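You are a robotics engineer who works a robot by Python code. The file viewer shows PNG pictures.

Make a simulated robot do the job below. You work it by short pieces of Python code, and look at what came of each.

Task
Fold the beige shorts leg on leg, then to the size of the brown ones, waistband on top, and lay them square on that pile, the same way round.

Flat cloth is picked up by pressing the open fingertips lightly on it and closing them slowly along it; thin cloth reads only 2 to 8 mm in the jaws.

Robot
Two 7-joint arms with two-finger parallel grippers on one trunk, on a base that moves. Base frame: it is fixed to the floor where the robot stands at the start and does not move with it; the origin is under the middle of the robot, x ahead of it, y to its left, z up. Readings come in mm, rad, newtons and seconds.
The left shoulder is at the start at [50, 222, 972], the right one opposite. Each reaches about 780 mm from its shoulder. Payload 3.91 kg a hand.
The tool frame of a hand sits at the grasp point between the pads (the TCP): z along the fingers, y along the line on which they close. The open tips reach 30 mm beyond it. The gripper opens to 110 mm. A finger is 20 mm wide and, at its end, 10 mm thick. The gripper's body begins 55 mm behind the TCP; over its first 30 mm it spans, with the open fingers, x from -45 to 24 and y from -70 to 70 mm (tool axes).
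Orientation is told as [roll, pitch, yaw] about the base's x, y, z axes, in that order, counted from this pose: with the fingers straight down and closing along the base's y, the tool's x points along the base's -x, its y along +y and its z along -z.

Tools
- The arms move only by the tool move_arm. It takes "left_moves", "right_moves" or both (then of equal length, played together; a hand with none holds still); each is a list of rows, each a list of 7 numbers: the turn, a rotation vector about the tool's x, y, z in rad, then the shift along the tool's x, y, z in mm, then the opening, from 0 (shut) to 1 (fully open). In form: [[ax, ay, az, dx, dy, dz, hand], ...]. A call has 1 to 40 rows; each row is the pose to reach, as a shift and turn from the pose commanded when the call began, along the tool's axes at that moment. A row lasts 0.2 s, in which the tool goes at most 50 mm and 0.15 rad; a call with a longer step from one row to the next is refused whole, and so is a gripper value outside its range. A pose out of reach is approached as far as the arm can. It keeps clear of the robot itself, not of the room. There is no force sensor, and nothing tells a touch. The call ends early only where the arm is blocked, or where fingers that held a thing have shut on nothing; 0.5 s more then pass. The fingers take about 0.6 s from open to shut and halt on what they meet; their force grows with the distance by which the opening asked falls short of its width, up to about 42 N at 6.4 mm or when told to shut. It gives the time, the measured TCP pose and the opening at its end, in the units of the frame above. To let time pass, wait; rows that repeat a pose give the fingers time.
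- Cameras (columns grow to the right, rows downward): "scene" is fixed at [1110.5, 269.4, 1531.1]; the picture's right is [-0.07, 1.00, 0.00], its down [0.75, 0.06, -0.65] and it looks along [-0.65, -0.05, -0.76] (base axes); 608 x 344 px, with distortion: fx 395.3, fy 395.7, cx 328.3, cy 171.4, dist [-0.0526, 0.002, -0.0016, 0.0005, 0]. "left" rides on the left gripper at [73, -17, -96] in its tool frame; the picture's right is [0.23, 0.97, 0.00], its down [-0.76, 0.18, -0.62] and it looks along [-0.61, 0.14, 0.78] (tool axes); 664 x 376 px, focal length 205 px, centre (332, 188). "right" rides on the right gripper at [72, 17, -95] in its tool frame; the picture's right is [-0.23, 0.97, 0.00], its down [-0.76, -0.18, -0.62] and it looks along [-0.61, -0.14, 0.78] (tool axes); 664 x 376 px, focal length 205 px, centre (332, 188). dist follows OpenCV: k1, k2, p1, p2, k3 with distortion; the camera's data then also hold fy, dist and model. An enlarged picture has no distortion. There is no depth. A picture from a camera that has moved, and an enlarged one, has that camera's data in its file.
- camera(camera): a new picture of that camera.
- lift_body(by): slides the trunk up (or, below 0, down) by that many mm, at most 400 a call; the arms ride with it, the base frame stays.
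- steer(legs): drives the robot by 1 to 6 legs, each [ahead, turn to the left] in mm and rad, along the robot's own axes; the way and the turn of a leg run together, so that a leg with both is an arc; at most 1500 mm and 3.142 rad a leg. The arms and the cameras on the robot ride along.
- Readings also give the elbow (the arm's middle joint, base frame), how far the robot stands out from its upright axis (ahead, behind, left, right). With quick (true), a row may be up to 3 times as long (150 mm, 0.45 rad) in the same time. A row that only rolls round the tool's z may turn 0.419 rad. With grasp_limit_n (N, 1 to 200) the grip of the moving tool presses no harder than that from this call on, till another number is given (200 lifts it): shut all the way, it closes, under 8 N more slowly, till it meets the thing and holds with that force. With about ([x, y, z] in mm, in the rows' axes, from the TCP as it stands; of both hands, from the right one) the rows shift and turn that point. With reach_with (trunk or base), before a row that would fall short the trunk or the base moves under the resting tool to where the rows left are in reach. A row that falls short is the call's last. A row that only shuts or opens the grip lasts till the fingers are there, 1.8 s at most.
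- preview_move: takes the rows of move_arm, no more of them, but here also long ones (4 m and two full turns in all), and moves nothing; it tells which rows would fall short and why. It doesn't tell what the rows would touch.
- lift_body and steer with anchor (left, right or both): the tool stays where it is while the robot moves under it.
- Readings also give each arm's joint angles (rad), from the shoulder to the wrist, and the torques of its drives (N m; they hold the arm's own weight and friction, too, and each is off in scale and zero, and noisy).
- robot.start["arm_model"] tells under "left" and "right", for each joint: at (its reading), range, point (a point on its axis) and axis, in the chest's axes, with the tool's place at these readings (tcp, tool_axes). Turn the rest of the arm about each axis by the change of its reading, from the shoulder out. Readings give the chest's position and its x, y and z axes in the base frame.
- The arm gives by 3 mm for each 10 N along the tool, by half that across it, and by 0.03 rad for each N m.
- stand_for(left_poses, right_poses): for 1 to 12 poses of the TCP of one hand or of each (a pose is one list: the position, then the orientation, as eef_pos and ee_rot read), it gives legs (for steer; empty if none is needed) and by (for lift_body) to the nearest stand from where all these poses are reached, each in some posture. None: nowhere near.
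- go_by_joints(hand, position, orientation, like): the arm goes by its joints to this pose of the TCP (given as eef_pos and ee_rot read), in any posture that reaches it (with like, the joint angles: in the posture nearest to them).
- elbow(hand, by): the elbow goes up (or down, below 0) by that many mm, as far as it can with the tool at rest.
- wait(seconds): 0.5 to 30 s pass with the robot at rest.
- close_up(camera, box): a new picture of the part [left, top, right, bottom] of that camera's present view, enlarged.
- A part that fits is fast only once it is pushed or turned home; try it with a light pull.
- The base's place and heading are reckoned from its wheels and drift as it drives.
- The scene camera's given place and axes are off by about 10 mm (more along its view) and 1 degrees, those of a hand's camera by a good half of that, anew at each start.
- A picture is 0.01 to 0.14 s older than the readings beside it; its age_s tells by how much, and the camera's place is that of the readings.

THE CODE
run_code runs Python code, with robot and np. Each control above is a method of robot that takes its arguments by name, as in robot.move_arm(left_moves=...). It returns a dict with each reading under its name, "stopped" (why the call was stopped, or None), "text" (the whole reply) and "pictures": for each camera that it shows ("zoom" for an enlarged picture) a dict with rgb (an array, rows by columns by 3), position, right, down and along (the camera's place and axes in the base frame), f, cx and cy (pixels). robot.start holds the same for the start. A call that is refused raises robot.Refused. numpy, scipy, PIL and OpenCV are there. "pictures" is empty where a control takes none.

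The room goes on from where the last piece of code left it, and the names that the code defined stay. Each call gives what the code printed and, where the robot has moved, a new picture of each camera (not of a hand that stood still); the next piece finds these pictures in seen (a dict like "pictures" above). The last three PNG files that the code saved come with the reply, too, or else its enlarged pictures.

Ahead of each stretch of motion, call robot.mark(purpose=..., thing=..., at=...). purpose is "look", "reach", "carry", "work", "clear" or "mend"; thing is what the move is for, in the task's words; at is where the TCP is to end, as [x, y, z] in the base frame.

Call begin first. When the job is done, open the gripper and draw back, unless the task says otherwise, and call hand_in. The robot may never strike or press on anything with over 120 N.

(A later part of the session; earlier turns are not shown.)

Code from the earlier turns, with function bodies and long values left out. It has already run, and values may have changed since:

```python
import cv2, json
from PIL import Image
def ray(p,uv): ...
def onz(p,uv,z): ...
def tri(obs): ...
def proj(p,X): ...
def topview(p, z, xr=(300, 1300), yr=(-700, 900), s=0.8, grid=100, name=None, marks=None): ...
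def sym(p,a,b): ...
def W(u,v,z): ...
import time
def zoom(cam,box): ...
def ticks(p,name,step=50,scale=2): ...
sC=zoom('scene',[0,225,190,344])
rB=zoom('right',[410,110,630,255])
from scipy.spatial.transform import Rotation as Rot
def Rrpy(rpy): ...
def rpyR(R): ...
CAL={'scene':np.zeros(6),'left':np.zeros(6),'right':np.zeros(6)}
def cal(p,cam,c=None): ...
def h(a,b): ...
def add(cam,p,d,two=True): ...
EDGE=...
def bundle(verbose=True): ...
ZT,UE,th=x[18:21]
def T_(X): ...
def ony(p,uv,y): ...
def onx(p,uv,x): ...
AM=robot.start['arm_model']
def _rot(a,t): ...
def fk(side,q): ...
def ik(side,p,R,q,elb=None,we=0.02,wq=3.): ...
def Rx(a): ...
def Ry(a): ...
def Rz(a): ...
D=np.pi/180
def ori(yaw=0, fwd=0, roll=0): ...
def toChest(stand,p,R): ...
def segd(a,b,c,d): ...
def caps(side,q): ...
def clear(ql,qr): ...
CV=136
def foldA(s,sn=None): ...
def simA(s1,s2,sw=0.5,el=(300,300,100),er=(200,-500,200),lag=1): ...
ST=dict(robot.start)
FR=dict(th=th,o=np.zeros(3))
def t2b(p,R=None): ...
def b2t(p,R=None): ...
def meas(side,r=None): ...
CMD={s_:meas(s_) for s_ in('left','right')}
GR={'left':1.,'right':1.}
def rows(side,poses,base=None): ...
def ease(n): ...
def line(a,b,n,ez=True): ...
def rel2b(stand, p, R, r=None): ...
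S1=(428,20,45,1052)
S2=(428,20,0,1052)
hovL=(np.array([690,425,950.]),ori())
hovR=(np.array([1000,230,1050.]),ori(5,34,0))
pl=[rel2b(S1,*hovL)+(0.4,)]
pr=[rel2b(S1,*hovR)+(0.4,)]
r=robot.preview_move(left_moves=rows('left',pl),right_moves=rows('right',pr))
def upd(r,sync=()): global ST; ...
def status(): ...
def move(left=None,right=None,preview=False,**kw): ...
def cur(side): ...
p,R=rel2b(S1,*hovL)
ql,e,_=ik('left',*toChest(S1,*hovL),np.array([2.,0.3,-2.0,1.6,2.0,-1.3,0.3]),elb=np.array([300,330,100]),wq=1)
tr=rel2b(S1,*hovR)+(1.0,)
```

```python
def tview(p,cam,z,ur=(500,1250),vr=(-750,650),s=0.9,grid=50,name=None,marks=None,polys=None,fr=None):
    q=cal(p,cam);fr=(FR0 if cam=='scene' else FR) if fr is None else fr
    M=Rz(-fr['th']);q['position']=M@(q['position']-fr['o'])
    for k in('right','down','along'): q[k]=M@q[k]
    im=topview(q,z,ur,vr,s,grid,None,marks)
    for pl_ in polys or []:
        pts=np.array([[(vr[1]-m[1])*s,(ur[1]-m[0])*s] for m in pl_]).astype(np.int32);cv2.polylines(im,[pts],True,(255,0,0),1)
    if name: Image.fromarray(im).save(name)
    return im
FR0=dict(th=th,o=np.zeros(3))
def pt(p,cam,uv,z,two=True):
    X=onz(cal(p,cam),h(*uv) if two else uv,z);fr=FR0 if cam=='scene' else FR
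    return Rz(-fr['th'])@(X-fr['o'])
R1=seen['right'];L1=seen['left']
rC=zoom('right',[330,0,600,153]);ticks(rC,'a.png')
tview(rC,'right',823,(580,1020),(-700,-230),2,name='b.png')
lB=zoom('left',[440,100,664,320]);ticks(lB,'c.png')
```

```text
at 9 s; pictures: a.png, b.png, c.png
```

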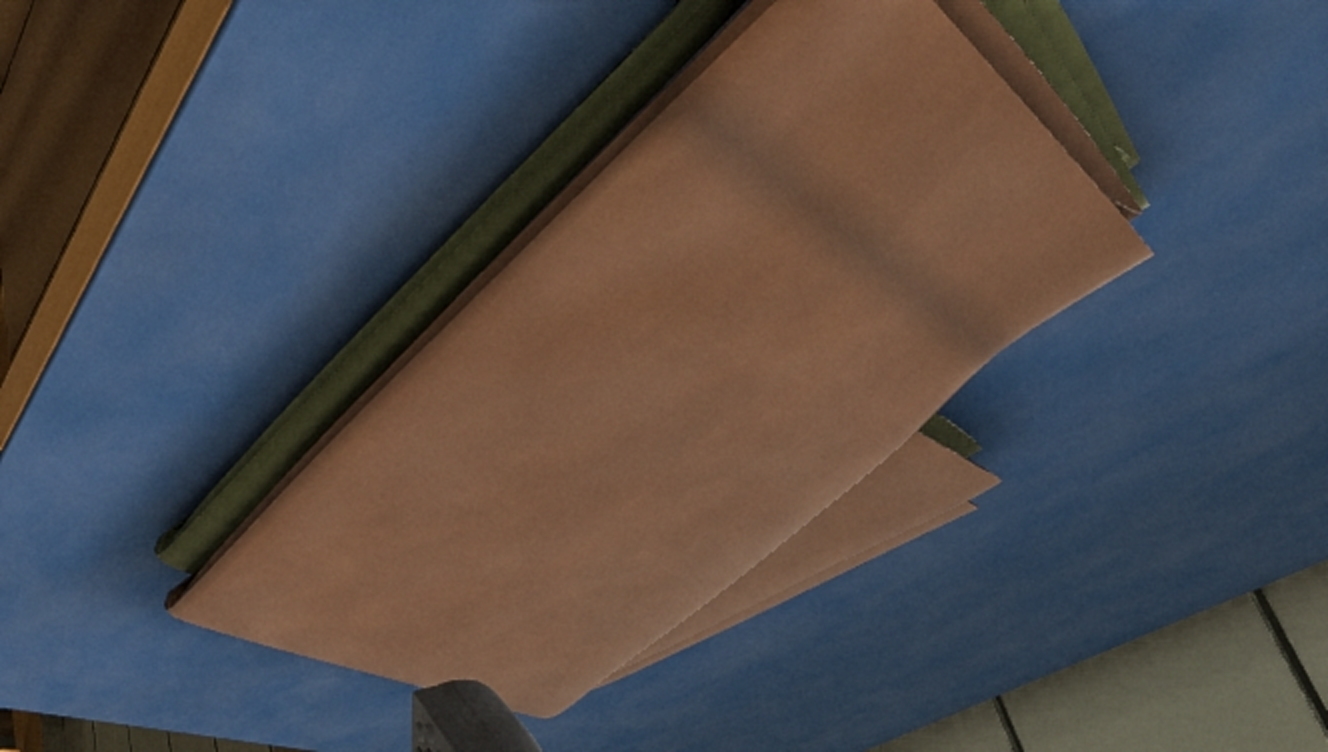

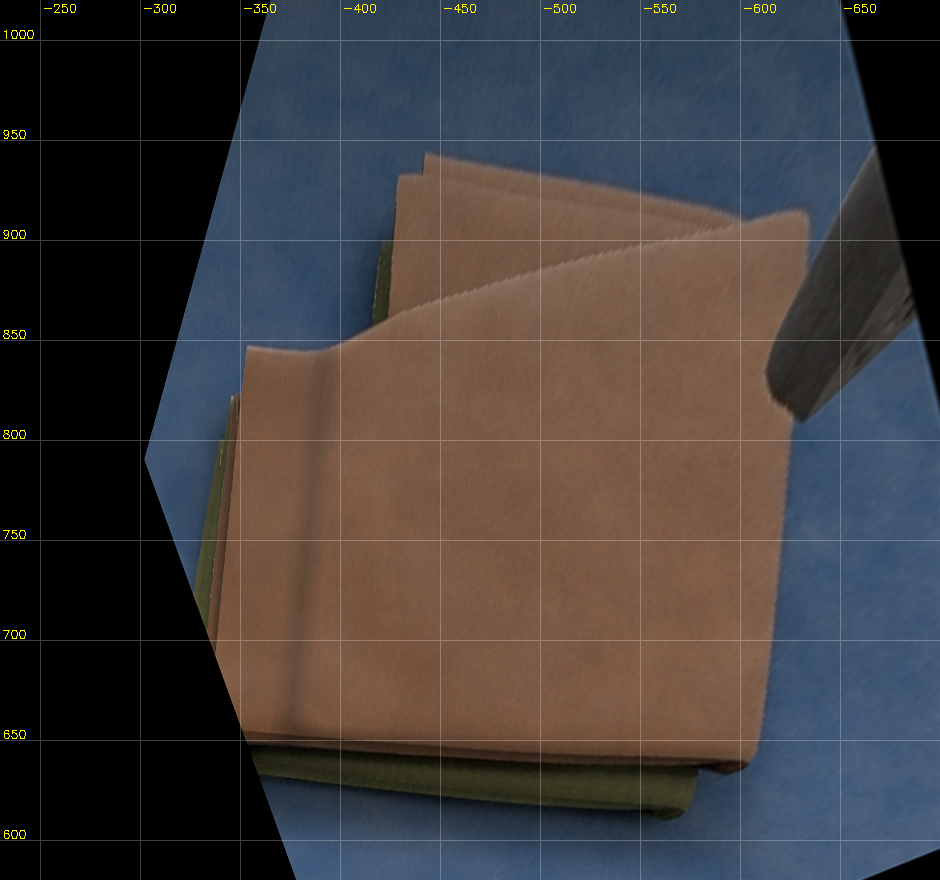

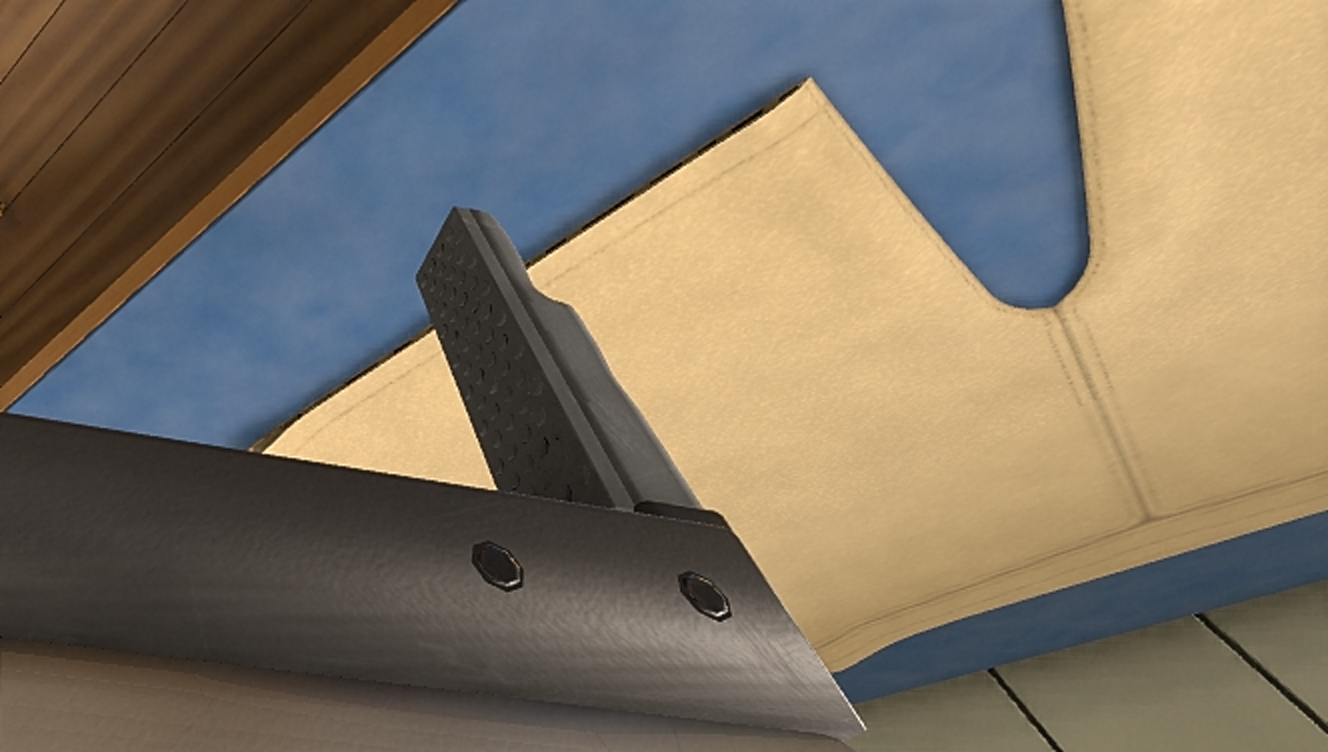

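```python
add('right',rC,dict(bWf=(1153,255),bFn=(168,606)));add('scene',sC,dict(bWf=(788,611)))
add('left',lB,dict(hemRI=(810,78),crotch=(1058,306)))
EDGE+=[('left',lB,h(8,411)),('left',lB,h(465,0)),('right',rC,h(0,452)),('right',rC,h(233,0))]
x,PT,s=bundle()
CAL.update(scene=x[0:6],left=x[6:12],right=x[12:18]);ZT,UE,th=x[18:21];FR['th']=th;FR0['th']=th
for n,X in PT.items(): print(n,b2t(X).round(1))
print(s.fun.round(1))
for n,uv in dict(bFf=(548,717),hem1=(1001,481),hem2=(977,508),bFn=(168,606)).items(): print(n,pt(rC,'right',uv,824).round(),pt(rC,'right',uv,818).round())
print('waist',pt(lB,'left',(1150,520),ZT+4),pt(lB,'left',(1175,553),ZT+4),pt(lB,'left',(840,670),ZT+4),pt(rB,'right',(927,686),ZT+7,))
pl=[];pr=[]
for stand,s_ in [(S1,s) for s in (0,.18,.37,.55)]+[((428,20,hh,1052),.55) for hh in(30,15,0)]+[(S2,s) for s in(.62,.7,.78,.85,.93,1)]:
    a,b=foldA(s_);pl.append(rel2b(stand,*a)+(0,));pr.append(rel2b(stand,*b)+(0,))
print(move(pl,pr,preview=True))
c4=zoom('scene',[200,20,370,200]);ticks(c4,'a.png')
```

```text
rms 0.6429371956734296 max 2.8121890604350788
[[ -6.49   -1.957 -15.328   0.005  -0.003   0.001]
 [  4.91    1.539  -1.385  -0.008  -0.015  -0.007]
 [ -6.649  -4.983 -14.061  -0.005  -0.001   0.004]]
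[799.082 545.309   0.272   9.389  30.175  56.039] [1.214 0.735 0.001 0.15  0.663 0.247]
bFn [ 634.3 -595.3  827.9]
bWf [ 847.  -351.5  824.4]
bWn [ 654.4 -330.7  822.3]
crotch [843.7 137.8 803.3]
gWn [ 655.7 -318.3  807.4]
hemLI [655.1 171.1 803.3]
hemLO [653.7 455.  805.1]
hemRI [655.8 102.8 803. ]
hemRO [ 655.5 -179.5  807. ]
notchL [846.8 421.6 806.8]
tc [545.3 611.7 799.1]
[-0.1  0.4 -0.3 -0.1  0.  -0.2  0.7 -0.6 -0.4 -0.3 -0.1 -0.2  0.   0.  -0.2  0.  -0.3  0.6  1.   0.3  1.   0.3  0.2  0.1  0.  -0.6 -1.1  0.6 -1.
  0.6 -0.1 -0.2  0.1  0.1  0.1 -0.3  0.3  0.2 -0.   0.2  0.2  0.2  0.1  0.5  0.3 -0.7 -0.8 -0.3 -1.3 -0.1  0.4  0.3 -0.2  0.5 -0.2 -0.8  0.3  0.1
  0.7 -0.6 -0.6  0.4 -0.2  0.1  2.1  1.  -0.8 -1.4 -0.1 -0.6  0.4  1.  -0.5  0.3 -0.1 -1.   0.1 -0.1  0.1  0.7 -0.1  0.1  0.4 -0.6  0.1 -0.2 -0.3
 -0.1 -0.1 -0.3  0.1 -0.1 -0.1 -0.6 -0.9 -0.9  0.  -1.   1.   0.9 -0.  -0.8 -0.2 -1.   0.3 -0.2  0.1  1.   0.3 -0.3 -0.8 -1.5 -0.7 -1.3 -1.  -2.8
 -0.5 -0.1  0.4  0.2  0.3  1.5]
bFf [ 914. -632.  824.] [ 926. -640.  818.]
hem1 [ 934. -428.  824.] [ 946. -431.  818.]
hem2 [ 945. -441.  824.] [ 957. -445.  818.]
bFn [ 639. -600.  824.] [ 644. -607.  818.]
waist [1076.752  138.58   803.082] [1130.853  143.05   803.082] [1162.944  -49.55   803.082] [1162.395  343.676  806.082]
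every row is in reach
at 9 s; pictures: scene, a.png
```

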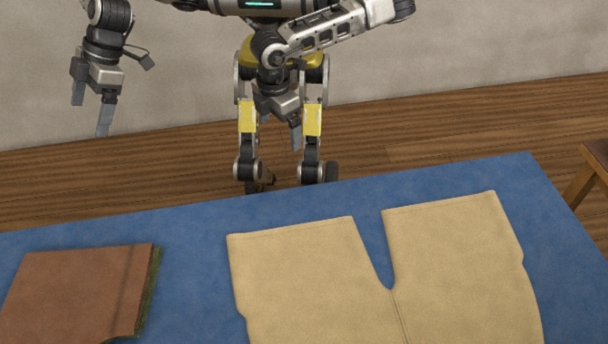

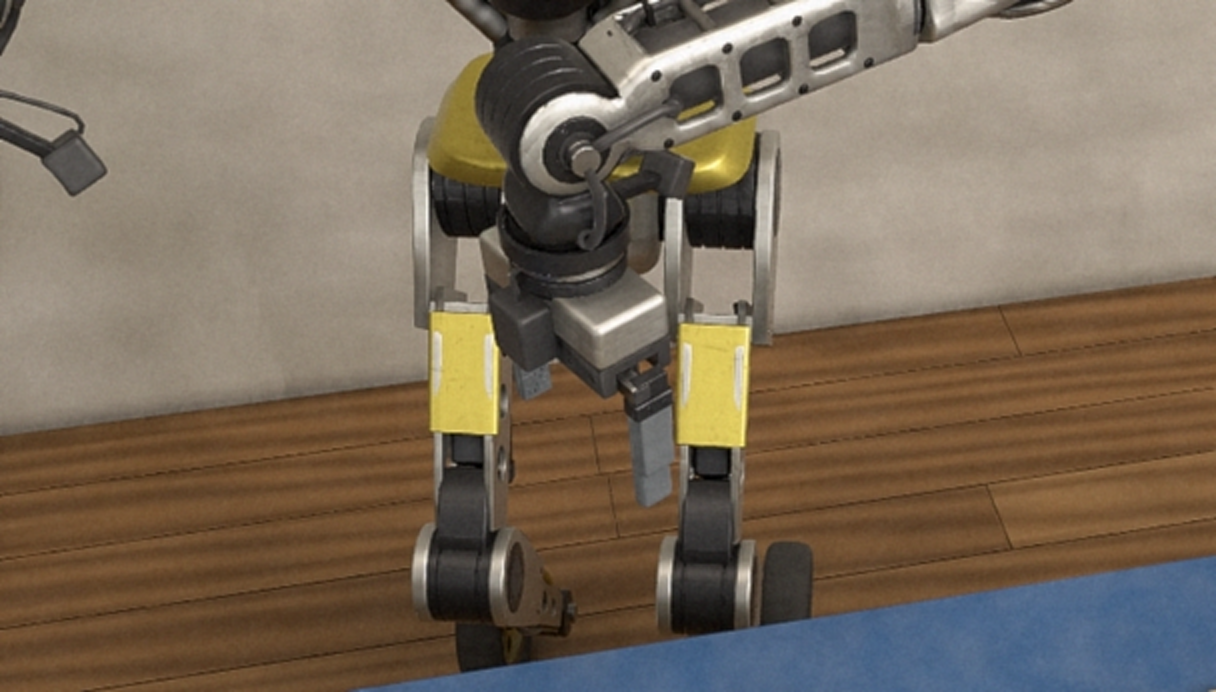

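```python
C4=cal(c4,'scene')
F={'disc top':((775,135),(420,122)),'plate mid':((772,230),(414,218)),'plate bot':((770,343),(416,326)),'yellow top':((750,327),(431,313)),'yellow bot':((745,447),(431,433)),'knee':((752,590),(417,577)),'hipplate':((745,182),(437,168))}
for k,(a,b) in F.items():
    X=sym(C4,h(*a),h(*b));print(k,X.round(), 'u at 45deg',round(428+.707*(X[0]+X[1])))
def plan_legs(tu,tv,hd):
    x,y,h0=ST['robot x, y, heading'];P=t2b([tu,tv,0]);H=FR['th']+hd*D
    dl=Rz(-h0)@(P-[x,y,0]);dh=H-h0
    # straight s then arc (length l, turn dh)
    A=np.array([[1,np.sin(dh)/dh],[0,(1-np.cos(dh))/dh]]);s,l=np.linalg.solve(A,dl[:2]);return [[float(s),0.],[float(l),float(dh)]]
print(plan_legs(428,20,45))
r=robot.stand_for(right_poses=[list(t2b([1100,315,830]))+[0,-0.35,th]],left_poses=[list(t2b([698,430,830]))+[0,0,th]])
if r['legs']:
    a,b,c=r['legs'][0][1],r['legs'][1][0],r['legs'][2][1] if len(r['legs'])>2 else 0
    print(b2t([b*np.cos(a),b*np.sin(a),0]).round(),round((a+c-th)/D),r['by'])
```

```text
disc top [-106.  167.  767.] u at 45deg 471
plate mid [-42. 169. 706.] u at 45deg 518
plate bot [ 11. 171. 618.] u at 45deg 557
yellow top [ 14. 152. 637.] u at 45deg 545
yellow bot [ 84. 152. 548.] u at 45deg 595
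knee [173. 165. 440.] u at 45deg 667
hipplate [-58. 143. 749.] u at 45deg 488
[[180.67698581074396, 0.0], [277.1178286763781, 1.0558003458948106]]
[318. 301.   0.] 44 0.0
at 9 s; pictures: scene
```

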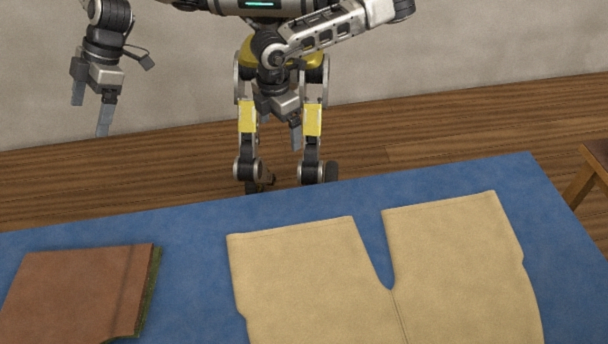

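```python
robot.mark(purpose='reach',thing='beige shorts',at=[float(a) for a in t2b(hovL[0])])
r=upd(robot.steer(legs=plan_legs(428,20,45)),('left','right'));status();print(r['text'][:300])
```

```text
STOPPED stopped in leg 2: the robot was blocked (the scanner: something stands in the base's way); the commanded pose is now the measured one
left tab [726.8 303.8 950.3] err [0. 0. 0.] rot 0.0 grip 110.0 q [ 2.01  0.45 -1.9   1.55  1.97 -1.46  0.22] elb [ 463.  420. 1163.]
right tab [ 977.7   36.6 1051. ] err [0. 0. 0.] rot 0.0 grip 110.0 q [ 2.32  0.53 -2.2   1.49 -1.52  1.45 -1.66] elb [ 769. -205. 1225.]
base [370.3 -22.9   0. ] 30.4 chest z 1052.2 t 16.9
clock: 16.9
left_eef_pos: [618.3, 488.2, 950.3]
left_ee_rot: [-0.002, -0.002, 0.019]
left_grip_width: 110.0
left_joint angles: [2.009, 0.454, -1.899, 1.548, 1.969, -1.463, 0.225]
left_joint torques: [12.51, 0.0, 5.92, -2.31, -0.02, 0.0, 0.03]
left_elbow: [333.0, 529.0, 1163.0]
right_eef_pos: [931.8,
at 17 s; pictures: scene, right, left
```

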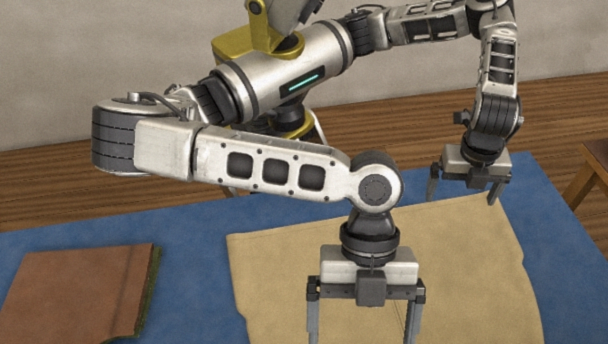

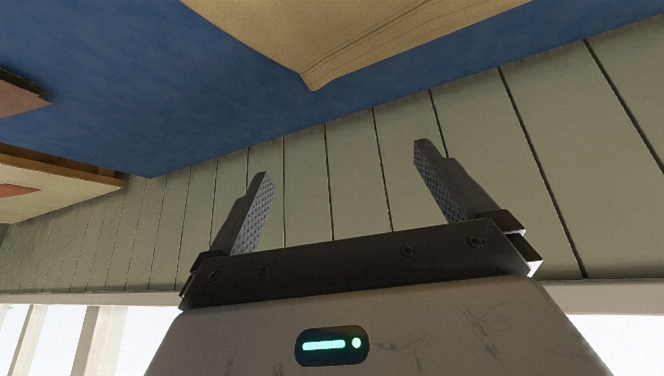

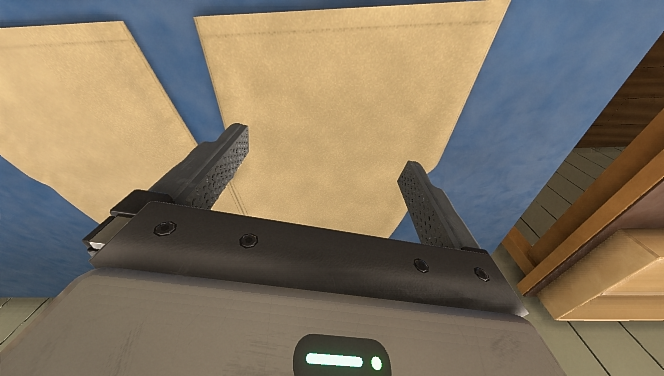

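```python
print(r['text'])
def sf(left=None,right=None):
    a={}
    for k,ps in(('left_poses',left),('right_poses',right)):
        if ps: a[k]=[[float(z) for z in np.r_[t2b(p,R)[0],rpyR(t2b(p,R)[1])]] for p,R in ps]
    r=robot.stand_for(**a)
    if r['legs'] is None: return None
    x,y,hd=ST['robot x, y, heading']
    for l,t in r['legs']:
        if abs(t)<1e-6: x+=l*np.cos(hd);y+=l*np.sin(hd)
        else: x+=l/t*(np.sin(hd+t)-np.sin(hd));y+=l/t*(np.cos(hd)-np.cos(hd+t));hd+=t
    P=b2t([x,y,0]);return (round(P[0]),round(P[1]),round((hd-FR['th'])/D),round(ST['chest position'][2]+r['by']))
t0=time.time()
for z in (830,1000,1150):
  for u in (960,1000,1030,1060):
    print(z,u,'both',sf([(np.array([u,200,z]),ori())],[(np.array([u,-200,z]),ori())]),'right',sf(None,[(np.array([u+90,100,z]),ori())]))
print(time.time()-t0)
c5=zoom('scene',[190,60,390,200]);ticks(c5,'a.png')
```

```text
clock: 16.9
left_eef_pos: [618.3, 488.2, 950.3]
left_ee_rot: [-0.002, -0.002, 0.019]
left_grip_width: 110.0
left_joint angles: [2.009, 0.454, -1.899, 1.548, 1.969, -1.463, 0.225]
left_joint torques: [12.51, 0.0, 5.92, -2.31, -0.02, 0.0, 0.03]
left_elbow: [333.0, 529.0, 1163.0]
right_eef_pos: [931.8, 298.3, 1051.0]
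right_ee_rot: [-0.059, -0.593, 0.122]
right_grip_width: 110.0
right_joint angles: [2.323, 0.527, -2.196, 1.491, -1.524, 1.454, -1.655]
right_joint torques: [12.26, -1.86, 4.58, -3.8, -0.44, -0.05, -0.07]
right_elbow: [796.0, 10.0, 1225.0]
trunk travel left (down, up): [-294.0, 188.0]
robot x, y, heading: [362.8, 77.6, 0.803]
stands out: [610.0, 290.0, 400.0, 430.0]
chest position: [363.3, 78.7, 1052.2]
chest axes: [[0.6964, 0.7177, 0.0], [-0.7177, 0.6964, 0.0], [0.0, 0.0, 1.0]]
stopped in leg 2: the robot was blocked (the scanner: something stands in the base's way); the commanded pose is now the measured one
830 960 both (408, -88, 0, 1052) right (359, 144, 90, 1052)
830 1000 both (408, -88, 0, 1052) right (359, 144, 90, 1052)
830 1030 both None right (359, 144, 90, 1052)
830 1060 both None right None
1000 960 both (408, -88, 0, 1152) right (359, 144, 90, 1152)
1000 1000 both (408, -88, 0, 1152) right (359, 144, 90, 1152)
1000 1030 both None right (359, 144, 90, 1152)
1000 1060 both None right None
1150 960 both (408, -88, 0, 1152) right (359, 144, 90, 1152)
1150 1000 both None right (359, 144, 90, 1152)
1150 1030 both None right None
1150 1060 both None right None
3.3015029430389404
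at 17 s; pictures: scene, a.png
```

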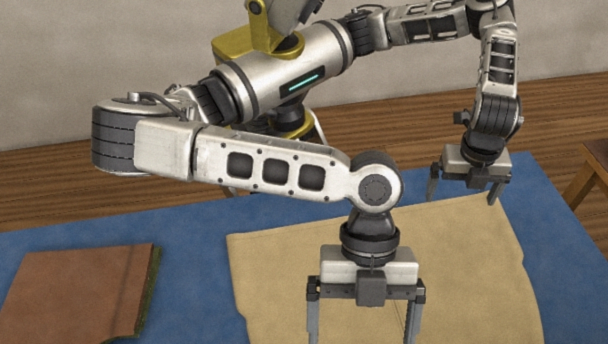

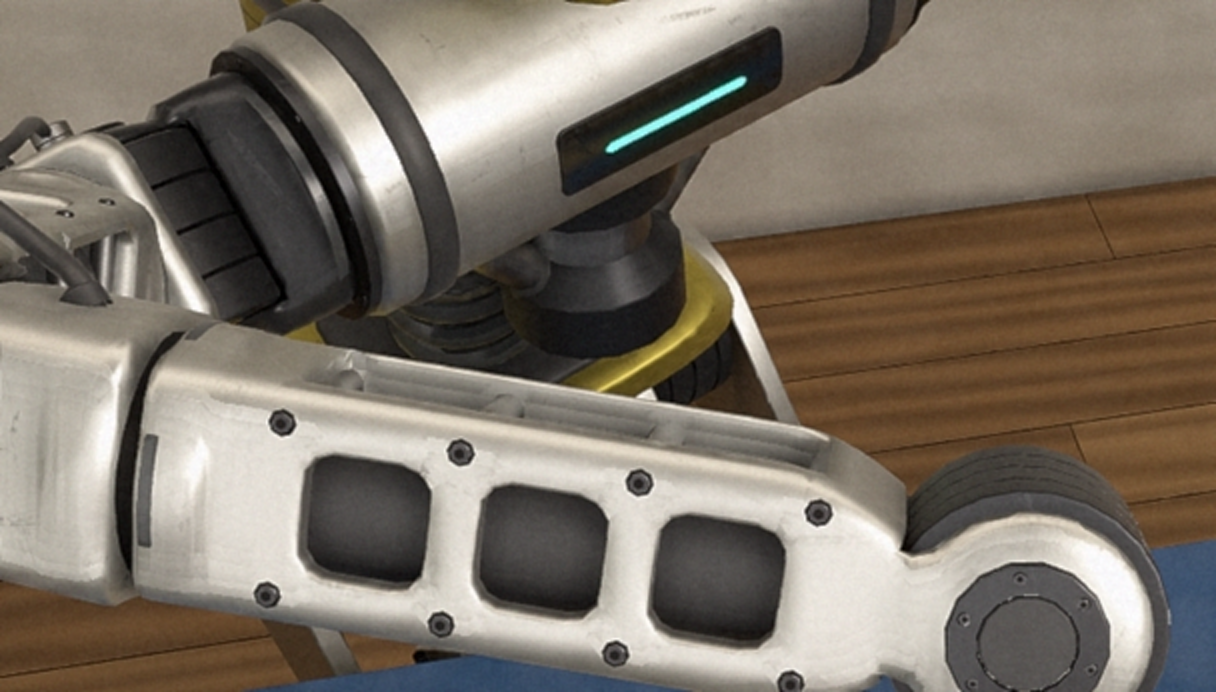

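```python
for z in (600,700,760):
  for u in (960,1000,1030):
    print(z,u,'both',sf([(np.array([u,200,z]),ori())],[(np.array([u,-200,z]),ori())]),'right',sf(None,[(np.array([u+120,100,z]),ori())]))
for v in(200,260,320,400):
  for u in (1060,1100,1130):
    print(u,v,sf([(np.array([698,v+110,830]),ori())],[(np.array([u,v,830]),ori(0,15))]))
```

```text
600 960 both (408, -88, 0, 852) right (359, 144, 90, 852)
600 1000 both (408, -88, 0, 852) right (359, 144, 90, 852)
600 1030 both None right None
700 960 both (408, -88, 0, 952) right (359, 144, 90, 952)
700 1000 both (408, -88, 0, 952) right (359, 144, 90, 952)
700 1030 both None right None
760 960 both (408, -88, 0, 952) right (359, 144, 90, 952)
760 1000 both (408, -88, 0, 952) right (359, 144, 90, 952)
760 1030 both None right None
1060 200 (348, 312, 30, 1052)
1100 200 (348, 312, 30, 1052)
1130 200 None
1060 260 (348, 312, 30, 1052)
1100 260 None
1130 260 None
1060 320 (348, 312, 30, 1052)
1100 320 None
1130 320 None
1060 400 None
1100 400 None
1130 400 None
at 17 s; pictures: scene
```

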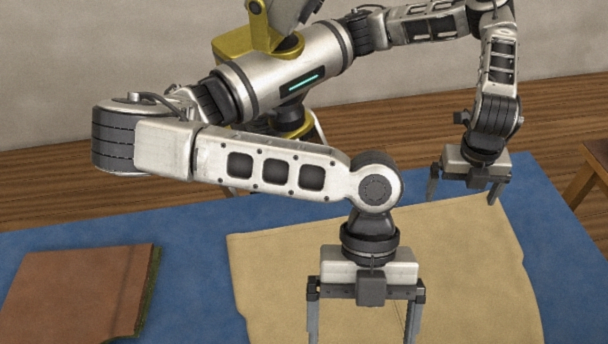

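```python
R2=seen['right'] if 'right' in seen else r['pictures']['right']
R2=robot.camera(camera='right')['pictures']['right'];L2=robot.camera(camera='left')['pictures']['left']
rD=zoom('right',[170,0,550,140]);ticks(rD,'a.png')
lC=zoom('left',[100,0,530,243]);ticks(lC,'b.png')
tview(R2,'right',803,(950,1280),(-200,400),2,name='c.png');
```

```text
at 17 s; pictures: a.png, b.png, c.png
```

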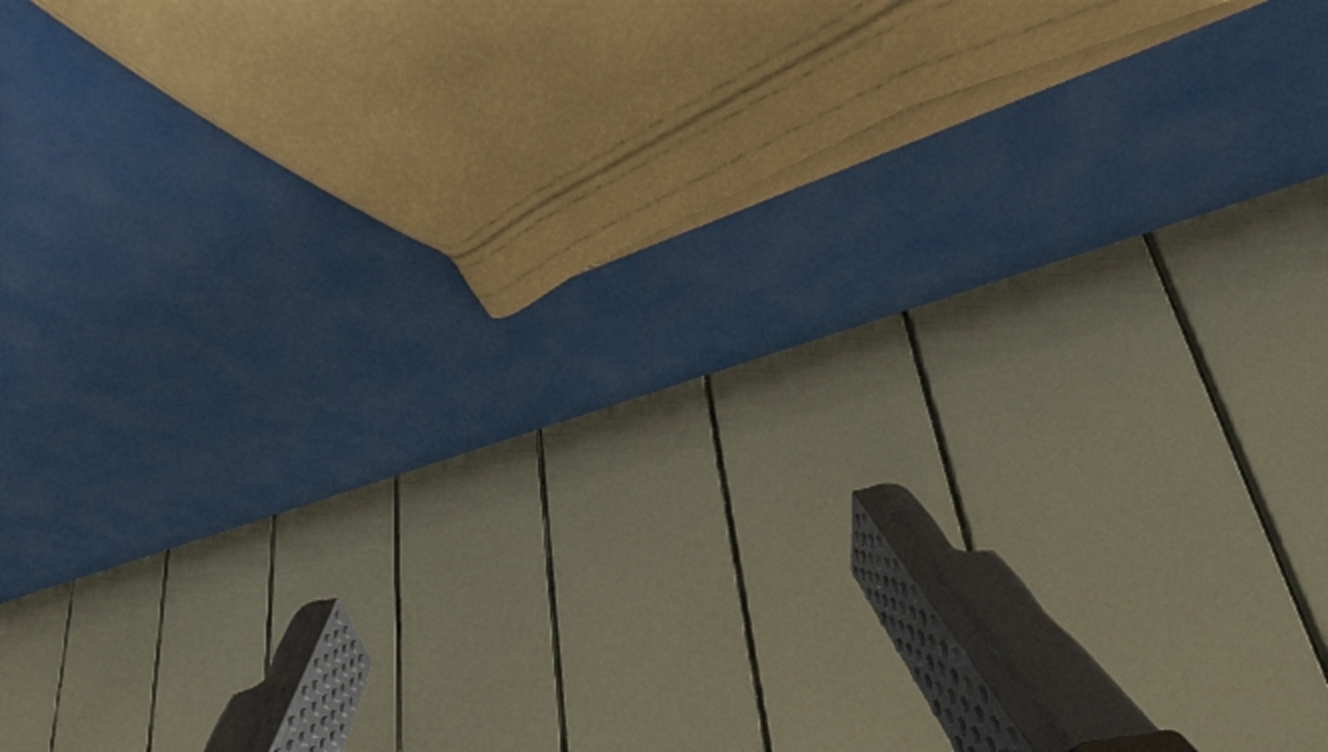

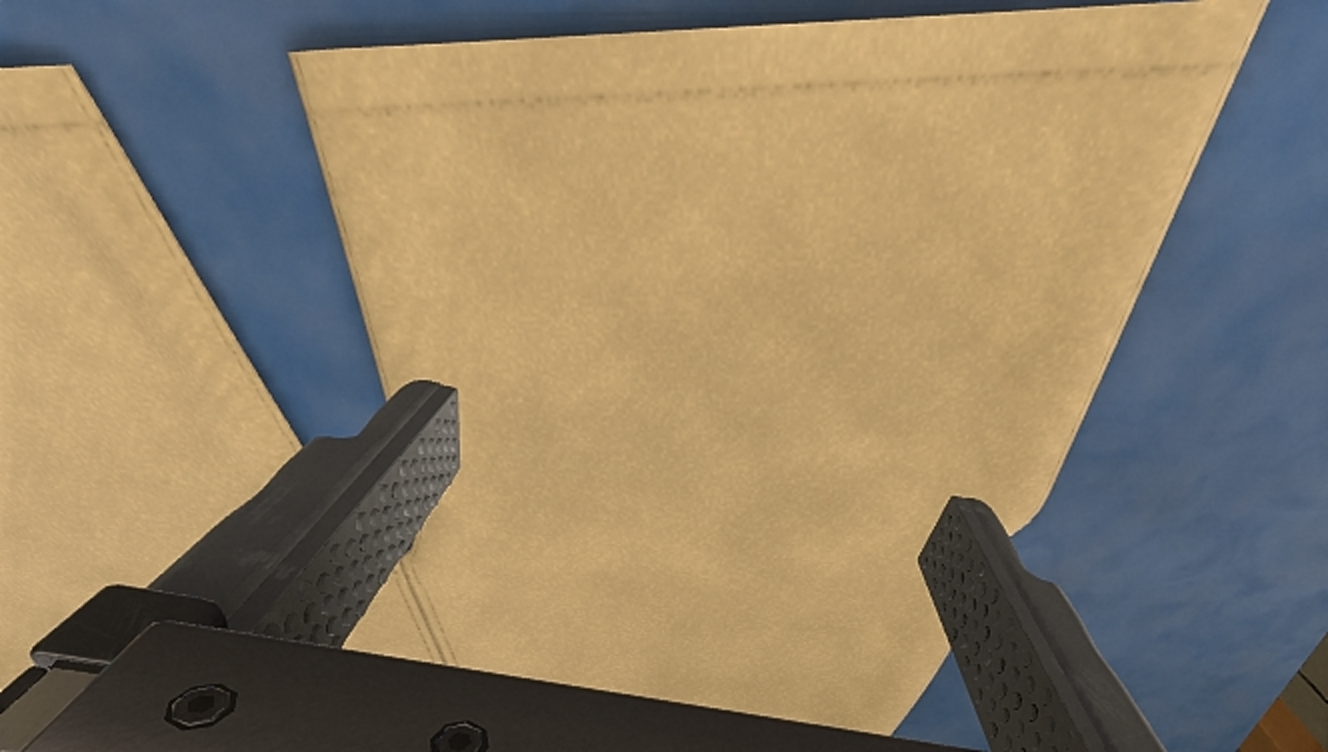

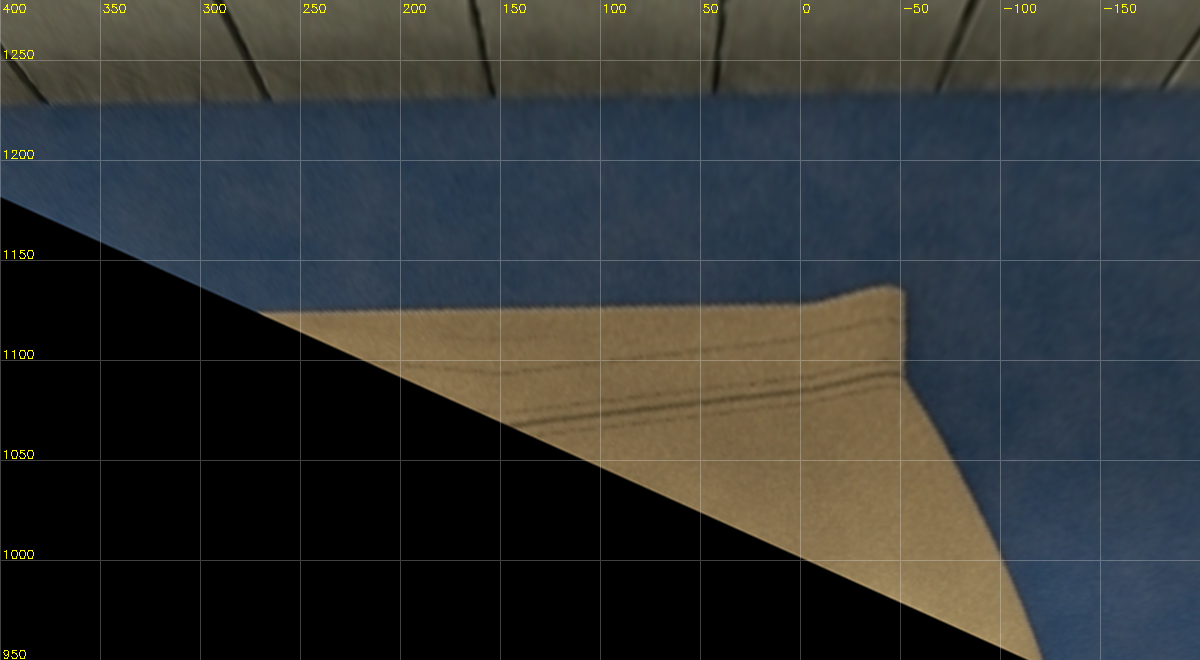

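```python
robot.mark(purpose='reach',thing='beige shorts',at=[float(a) for a in CMD['left'][0]-[0,0,80]])
upd(robot.lift_body(by=-80),('left','right'));status()
for v in(200,320):
  for u in (1060,1100,1130):
    print(u,v,sf([(np.array([698,v+110,830]),ori())],[(np.array([u,v,830]),ori(0,15))]))
for u in (1000,1030,1060):
    print(u,'both',sf([(np.array([u,200,830]),ori())],[(np.array([u,-200,830]),ori())]),'right',sf(None,[(np.array([u+110,100,830]),ori())]))
```

```text
left tab [726.8 303.9 871. ] err [0. 0. 0.] rot 0.0 grip 110.0 q [ 2.01  0.45 -1.9   1.55  1.97 -1.46  0.22] elb [ 463.  420. 1083.]
right tab [977.7  36.8 972. ] err [0. 0. 0.] rot 0.0 grip 110.0 q [ 2.33  0.52 -2.2   1.49 -1.52  1.45 -1.66] elb [ 768. -204. 1145.]
base [370.3 -22.9   0. ] 30.4 chest z 972.0 t 18.4
1060 200 (424, 182, 30, 872)
1100 200 (386, 247, 45, 872)
1130 200 (386, 247, 45, 872)
1060 320 (386, 247, 45, 872)
1100 320 (386, 247, 45, 872)
1130 320 (386, 247, 45, 872)
1000 both (435, 15, 0, 872) right (397, 80, 60, 872)
1030 both None right (397, 80, 60, 872)
1060 both None right None
at 18 s; pictures: scene, right, left
```

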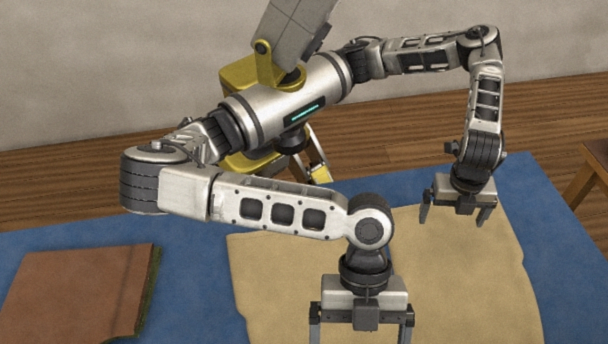

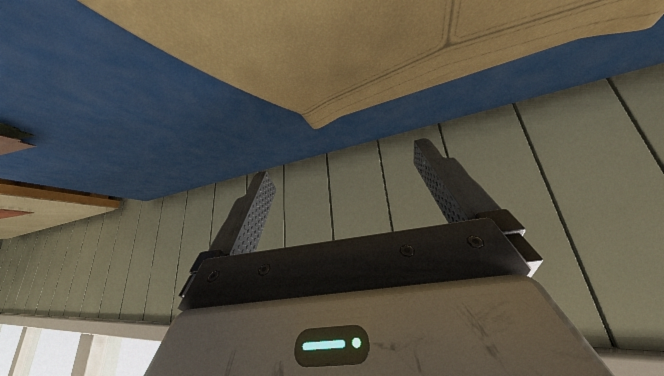

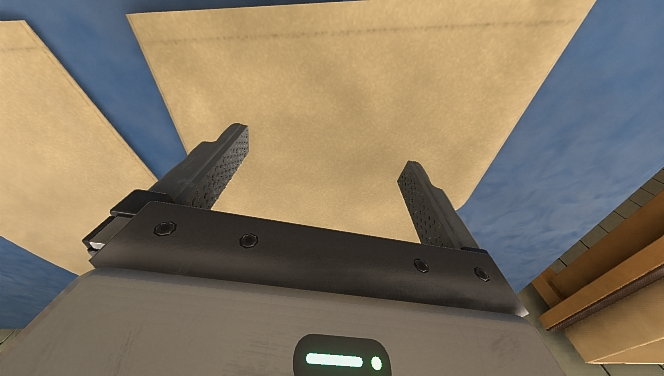

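```python
CV=138
def foldA(s,sn=None):
    sn=s if sn is None else sn
    def arc(r,s,hz): a=np.pi*s;return CV+r*np.cos(a),ZT+30+hz*np.sin(a)+12*s
    vn,zn=arc(295,sn,190);vf,zf=arc(172,s,120)
    return (np.array([690,vn,zn]),ori(0,12*np.sin(np.pi*sn),0)),(np.array([1098,vf,zf]),ori(0,35+12*np.sin(np.pi*s),18*s))
for v0,h1,h2 in [(15,45,0),(15,42,0)]:
    S1=(418,v0,h1,972);S2=(418,v0,h2,972)
    simA(S1,S2,0.55,el=(300,300,150),er=(200,-600,100))
    pl=[];pr=[]
    for stand,s_ in [(S1,s) for s in (0,.18,.37,.55)]+[((418,v0,hh,972),.55) for hh in(30,15,h2)]+[(S2,s) for s in(.62,.7,.78,.85,.93,1)]:
        a,b=foldA(s_);pl.append(rel2b(stand,*a)+(0,));pr.append(rel2b(stand,*b)+(0,))
    print(move(pl,pr,preview=True))
```

```text
45 0.00 errs 0 0 [ 2.1  0.3 -2.3  1.5  2.2 -1.2  0.1] [ 1.7  0.3 -1.8  0.7 -1.9  1.3 -1.9] (211, 'Rfo', 'chest') [ 339. -289.   27.] [299. 297. 147.] [690. 433. 829.]
45 0.18 errs 0 0 [ 2.2  0.4 -1.9  1.6  2.1 -1.4  0.3] [ 1.8  0.5 -1.8  1.  -2.   1.4 -1.7] (219, 'Lfo', 'chest') [ 318. -339.   60.] [284. 328. 152.] [690. 385. 935.]
45 0.37 errs 0 0 [ 2.1  0.3 -1.4  1.7  2.  -1.6  0.7] [ 1.9  0.8 -1.8  1.4 -2.1  1.4 -1.6] (171, 'Lcam', 'chest') [ 266. -412.   79.] [299. 283. 153.] [ 690.  258. 1007.]
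45 0.55 errs 0 0 [ 2.2 -0.1 -1.3  1.6  2.  -1.6  1. ] [ 2.1  1.1 -1.9  1.7 -2.1  1.4 -1.7] (83, 'Lcam', 'chest') [ 188. -476.   75.] [279. 167. 183.] [ 690.   92. 1023.]
30 0.55 errs 0 0 [ 2.2  0.1 -1.3  1.7  2.  -1.7  1.3] [ 1.9  0.7 -1.8  1.4 -2.1  1.3 -1.7] (95, 'Lcam', 'chest') [ 282. -389.   85.] [293. 226. 173.] [ 690.   92. 1023.]
15 0.55 errs 0 0 [ 2.1  0.3 -1.2  1.9  2.  -1.8  1.5] [ 1.9  0.2 -1.7  1.1 -2.   1.2 -1.9] (97, 'Lcam', 'chest') [ 332. -269.   84.] [297. 284. 155.] [ 690.   92. 1023.]
0 0.55 errs 0 1 [ 2.   0.4 -1.1  2.1  2.1 -2.   1.8] [ 1.8 -0.4 -1.7  0.4 -1.8  1.  -2.2] (74, 'Lbody', 'Rfo') [ 315. -100.   64.] [296. 335. 125.] [ 690.   92. 1023.]
0 0.62 errs 0 0 [ 2.1  0.3 -1.2  2.   2.1 -1.8  1.8] [ 1.8 -0.1 -1.7  0.7 -1.8  1.  -2.1] (71, 'Lbody', 'Rup') [ 333. -165.   73.] [297. 283. 155.] [ 690.   25. 1012.]
0 0.70 errs 0 0 [ 2.2  0.1 -1.3  1.8  2.  -1.7  1.8] [ 1.8  0.  -1.7  0.9 -1.8  1.  -2.1] (41, 'Lbody', 'Rup') [ 339. -208.   73.] [297. 230. 167.] [690. -35. 991.]
0 0.78 errs 0 0 [ 2.2 -0.1 -1.4  1.7  2.  -1.6  1.8] [ 1.8  0.1 -1.7  1.  -1.8  1.  -2.1] (9, 'Lbody', 'Rup') [ 340. -239.   67.] [295. 183. 165.] [690. -86. 962.]
0 0.85 errs 0 0 [ 2.1 -0.2 -1.5  1.6  2.  -1.5  1.8] [ 1.8  0.2 -1.8  1.  -1.7  0.9 -2.1] (-15, 'Lbody', 'Rup') [ 340. -259.   59.] [294. 146. 154.] [ 690. -125.  926.]
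0 0.93 errs 0 0 [ 2.1 -0.3 -1.6  1.5  2.  -1.4  1.8] [ 1.8  0.2 -1.8  1.  -1.7  0.9 -2.2] (-11, 'Lbody', 'Rup') [ 340. -270.   49.] [295. 121. 137.] [ 690. -149.  885.]
0 1.00 errs 0 0 [ 2.  -0.3 -1.7  1.5  2.  -1.3  1.7] [ 1.7  0.2 -1.8  1.  -1.6  0.8 -2.2] (-6, 'Lwr', 'Rup') [ 342. -272.   37.] [299. 109. 119.] [ 690. -157.  841.]
left hand would fall short: row 12 (row 12: the arm would meet the other arm; short by 29.0 mm and 0.017 rad; another posture of the arm reaches the last pose; with reach_with the robot looks for a place from which the rows are in reach)
42 0.00 errs 0 0 [ 2.2  0.4 -2.4  1.6  2.2 -1.1  0.1] [ 1.7  0.2 -1.8  0.5 -1.9  1.3 -1.9] (202, 'Rfo', 'chest') [ 346. -250.   21.] [287. 312. 157.] [690. 433. 829.]
42 0.18 errs 0 0 [ 2.2  0.5 -1.9  1.6  2.1 -1.4  0.3] [ 1.8  0.4 -1.8  0.9 -2.   1.3 -1.8] (216, 'Rfo', 'chest') [ 329. -311.   58.] [272. 347. 155.] [690. 385. 935.]
42 0.37 errs 0 0 [ 2.1  0.3 -1.4  1.7  2.  -1.6  0.7] [ 1.9  0.7 -1.8  1.3 -2.1  1.4 -1.7] (169, 'Lcam', 'chest') [ 283. -391.   80.] [297. 299. 149.] [ 690.  258. 1007.]
42 0.55 errs 0 0 [ 2.2 -0.1 -1.3  1.6  2.  -1.6  1.1] [ 2.1  1.  -1.9  1.7 -2.1  1.4 -1.7] (86, 'Lcam', 'chest') [ 210. -462.   78.] [283. 178. 181.] [ 690.   92. 1023.]
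28 0.55 errs 0 0 [ 2.2  0.1 -1.3  1.8  2.  -1.7  1.3] [ 1.9  0.6 -1.8  1.4 -2.   1.3 -1.7] (96, 'Lcam', 'chest') [ 291. -375.   86.] [294. 234. 171.] [ 690.   92. 1023.]
14 0.55 errs 0 0 [ 2.1  0.3 -1.2  1.9  2.  -1.8  1.5] [ 1.9  0.2 -1.7  1.  -2.   1.2 -1.9] (97, 'Lcam', 'chest') [ 334. -260.   84.] [297. 288. 153.] [ 690.   92. 1023.]
0 0.55 errs 0 1 [ 2.   0.4 -1.1  2.1  2.1 -2.   1.8] [ 1.8 -0.4 -1.7  0.4 -1.8  1.  -2.2] (74, 'Lbody', 'Rfo') [ 315. -100.   64.] [296. 335. 125.] [ 690.   92. 1023.]
0 0.62 errs 0 0 [ 2.1  0.3 -1.2  2.   2.1 -1.8  1.8] [ 1.8 -0.1 -1.7  0.7 -1.8  1.  -2.1] (71, 'Lbody', 'Rup') [ 333. -165.   73.] [297. 283. 155.] [ 690.   25. 1012.]
0 0.70 errs 0 0 [ 2.2  0.1 -1.3  1.8  2.  -1.7  1.8] [ 1.8  0.  -1.7  0.9 -1.8  1.  -2.1] (41, 'Lbody', 'Rup') [ 339. -208.   73.] [297. 230. 167.] [690. -35. 991.]
0 0.78 errs 0 0 [ 2.2 -0.1 -1.4  1.7  2.  -1.6  1.8] [ 1.8  0.1 -1.7  1.  -1.8  1.  -2.1] (9, 'Lbody', 'Rup') [ 340. -239.   67.] [295. 183. 165.] [690. -86. 962.]
0 0.85 errs 0 0 [ 2.1 -0.2 -1.5  1.6  2.  -1.5  1.8] [ 1.8  0.2 -1.8  1.  -1.7  0.9 -2.1] (-15, 'Lbody', 'Rup') [ 340. -259.   59.] [294. 146. 154.] [ 690. -125.  926.]
0 0.93 errs 0 0 [ 2.1 -0.3 -1.6  1.5  2.  -1.4  1.8] [ 1.8  0.2 -1.8  1.  -1.7  0.9 -2.2] (-11, 'Lbody', 'Rup') [ 340. -270.   49.] [295. 121. 137.] [ 690. -149.  885.]
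0 1.00 errs 0 0 [ 2.  -0.3 -1.7  1.5  2.  -1.3  1.7] [ 1.7  0.2 -1.8  1.  -1.6  0.8 -2.2] (-6, 'Lwr', 'Rup') [ 342. -272.   37.] [299. 109. 119.] [ 690. -157.  841.]
left hand would fall short: row 12 (row 12: the arm would meet the other arm; short by 31.0 mm and 0.017 rad; another posture of the arm reaches the last pose; with reach_with the robot looks for a place from which the rows are in reach)
at 18 s; pictures: scene
```

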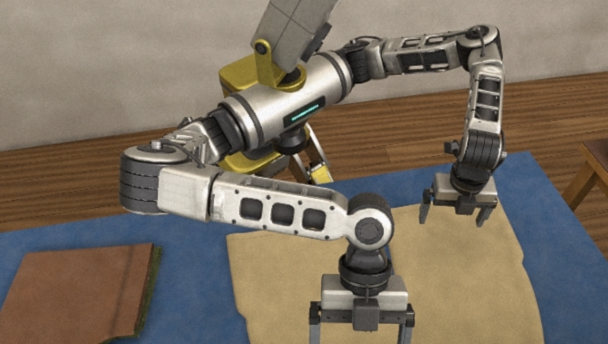

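```python
robot.mark(purpose='reach',thing='beige shorts',at=[float(a) for a in t2b([680,417,871])])
r=upd(robot.steer(legs=[[59.,float(14.6*D)]]),('left','right'));status()
```

```text
STOPPED stopped in leg 1: the robot was blocked (the scanner: something stands in the base's way); the commanded pose is now the measured one
left tab [726.1 304.6 870.2] err [0. 0. 0.] rot 0.0 grip 110.0 q [ 2.01  0.45 -1.9   1.55  1.97 -1.46  0.22] elb [ 462.  420. 1083.]
right tab [977.7  37.7 971.1] err [0. 0. 0.] rot 0.0 grip 110.0 q [ 2.33  0.53 -2.2   1.49 -1.52  1.45 -1.66] elb [ 769. -203. 1145.]
base [370.3 -22.9   0. ] 30.5 chest z 972.0 t 20.5
at 20 s; pictures: scene
```

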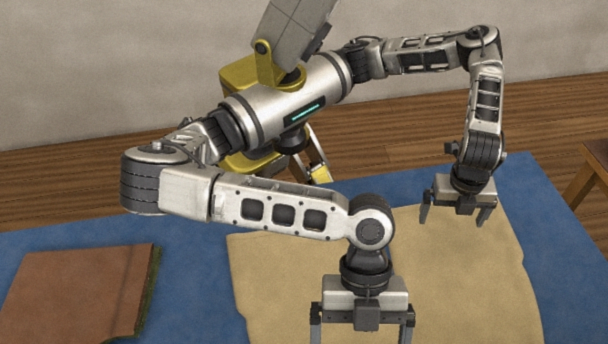

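```python
robot.mark(purpose='reach',thing='beige shorts',at=[float(a) for a in t2b([680,417,871])])
upd(robot.lift_body(by=-40,anchor='both'),('left','right'));status()
for u in (1000,1030,1060):
    print(u,'both',sf([(np.array([u,200,830]),ori())],[(np.array([u,-200,830]),ori())]),'right',sf(None,[(np.array([u+110,100,830]),ori())]))
r=upd(robot.steer(legs=[[59.,float(14.5*D)]]),('left','right'));status()
```

```text
left tab [726.1 304.4 871.5] err [0. 0. 0.] rot 0.0 grip 110.0 q [ 2.06  0.44 -1.86  1.5   2.02 -1.54  0.2 ] elb [ 459.  415. 1060.]
right tab [977.7  37.8 972.2] err [0. 0. 0.] rot 0.0 grip 110.0 q [ 2.37  0.5  -2.16  1.41 -1.48  1.52 -1.74] elb [ 761. -200. 1117.]
base [370.3 -22.9   0. ] 30.5 chest z 933.8 t 21.7
1000 both (408, -88, 0, 1034) right (359, 144, 91, 1034)
1030 both None right None
1060 both None right None
left tab [677.4 418.5 870.3] err [0. 0. 0.] rot 0.0 grip 110.0 q [ 2.06  0.44 -1.86  1.5   2.02 -1.54  0.2 ] elb [ 391.  459. 1060.]
right tab [987.7 223.7 971.6] err [0. 0. 0.] rot 0.0 grip 110.0 q [ 2.37  0.5  -2.16  1.41 -1.48  1.52 -1.73] elb [ 838.  -62. 1117.]
base [417.8  13.2   0. ] 45.1 chest z 933.8 t 23.1
at 23 s; pictures: scene, right, left
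```

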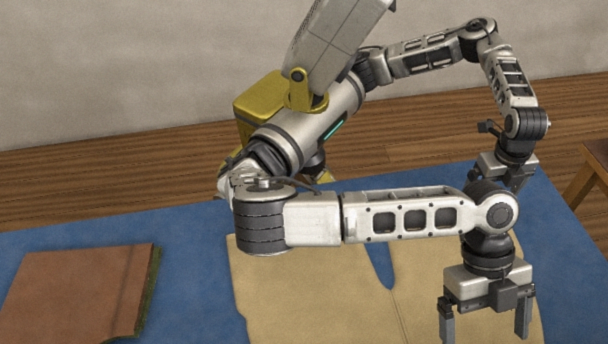

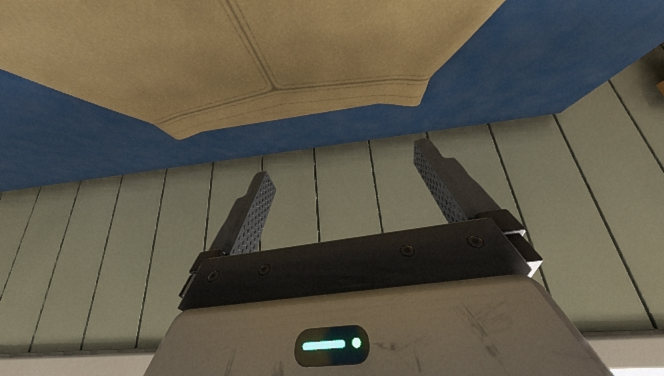

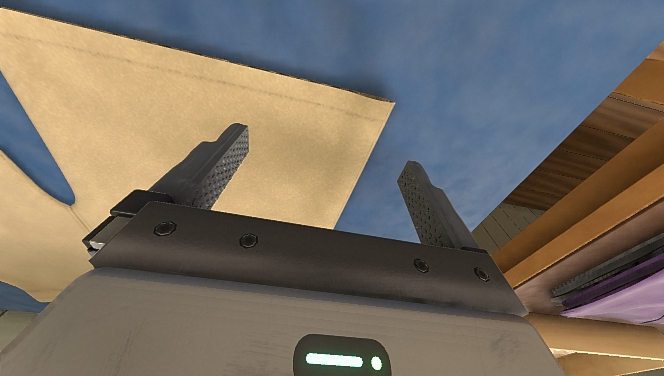

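```python
R3=seen['right'];L3=seen['left']
rE=zoom('right',[130,0,520,200]);ticks(rE,'a.png')
lD=zoom('left',[0,0,440,249]);ticks(lD,'b.png')
a=tview(rE,'right',803,(950,1280),(-120,420),2);b=tview(lD,'left',804,(600,900),(-20,520),2)
Image.fromarray(np.vstack([a,b])).save('c.png')
```

```text
at 23 s; pictures: a.png, b.png, c.png
```

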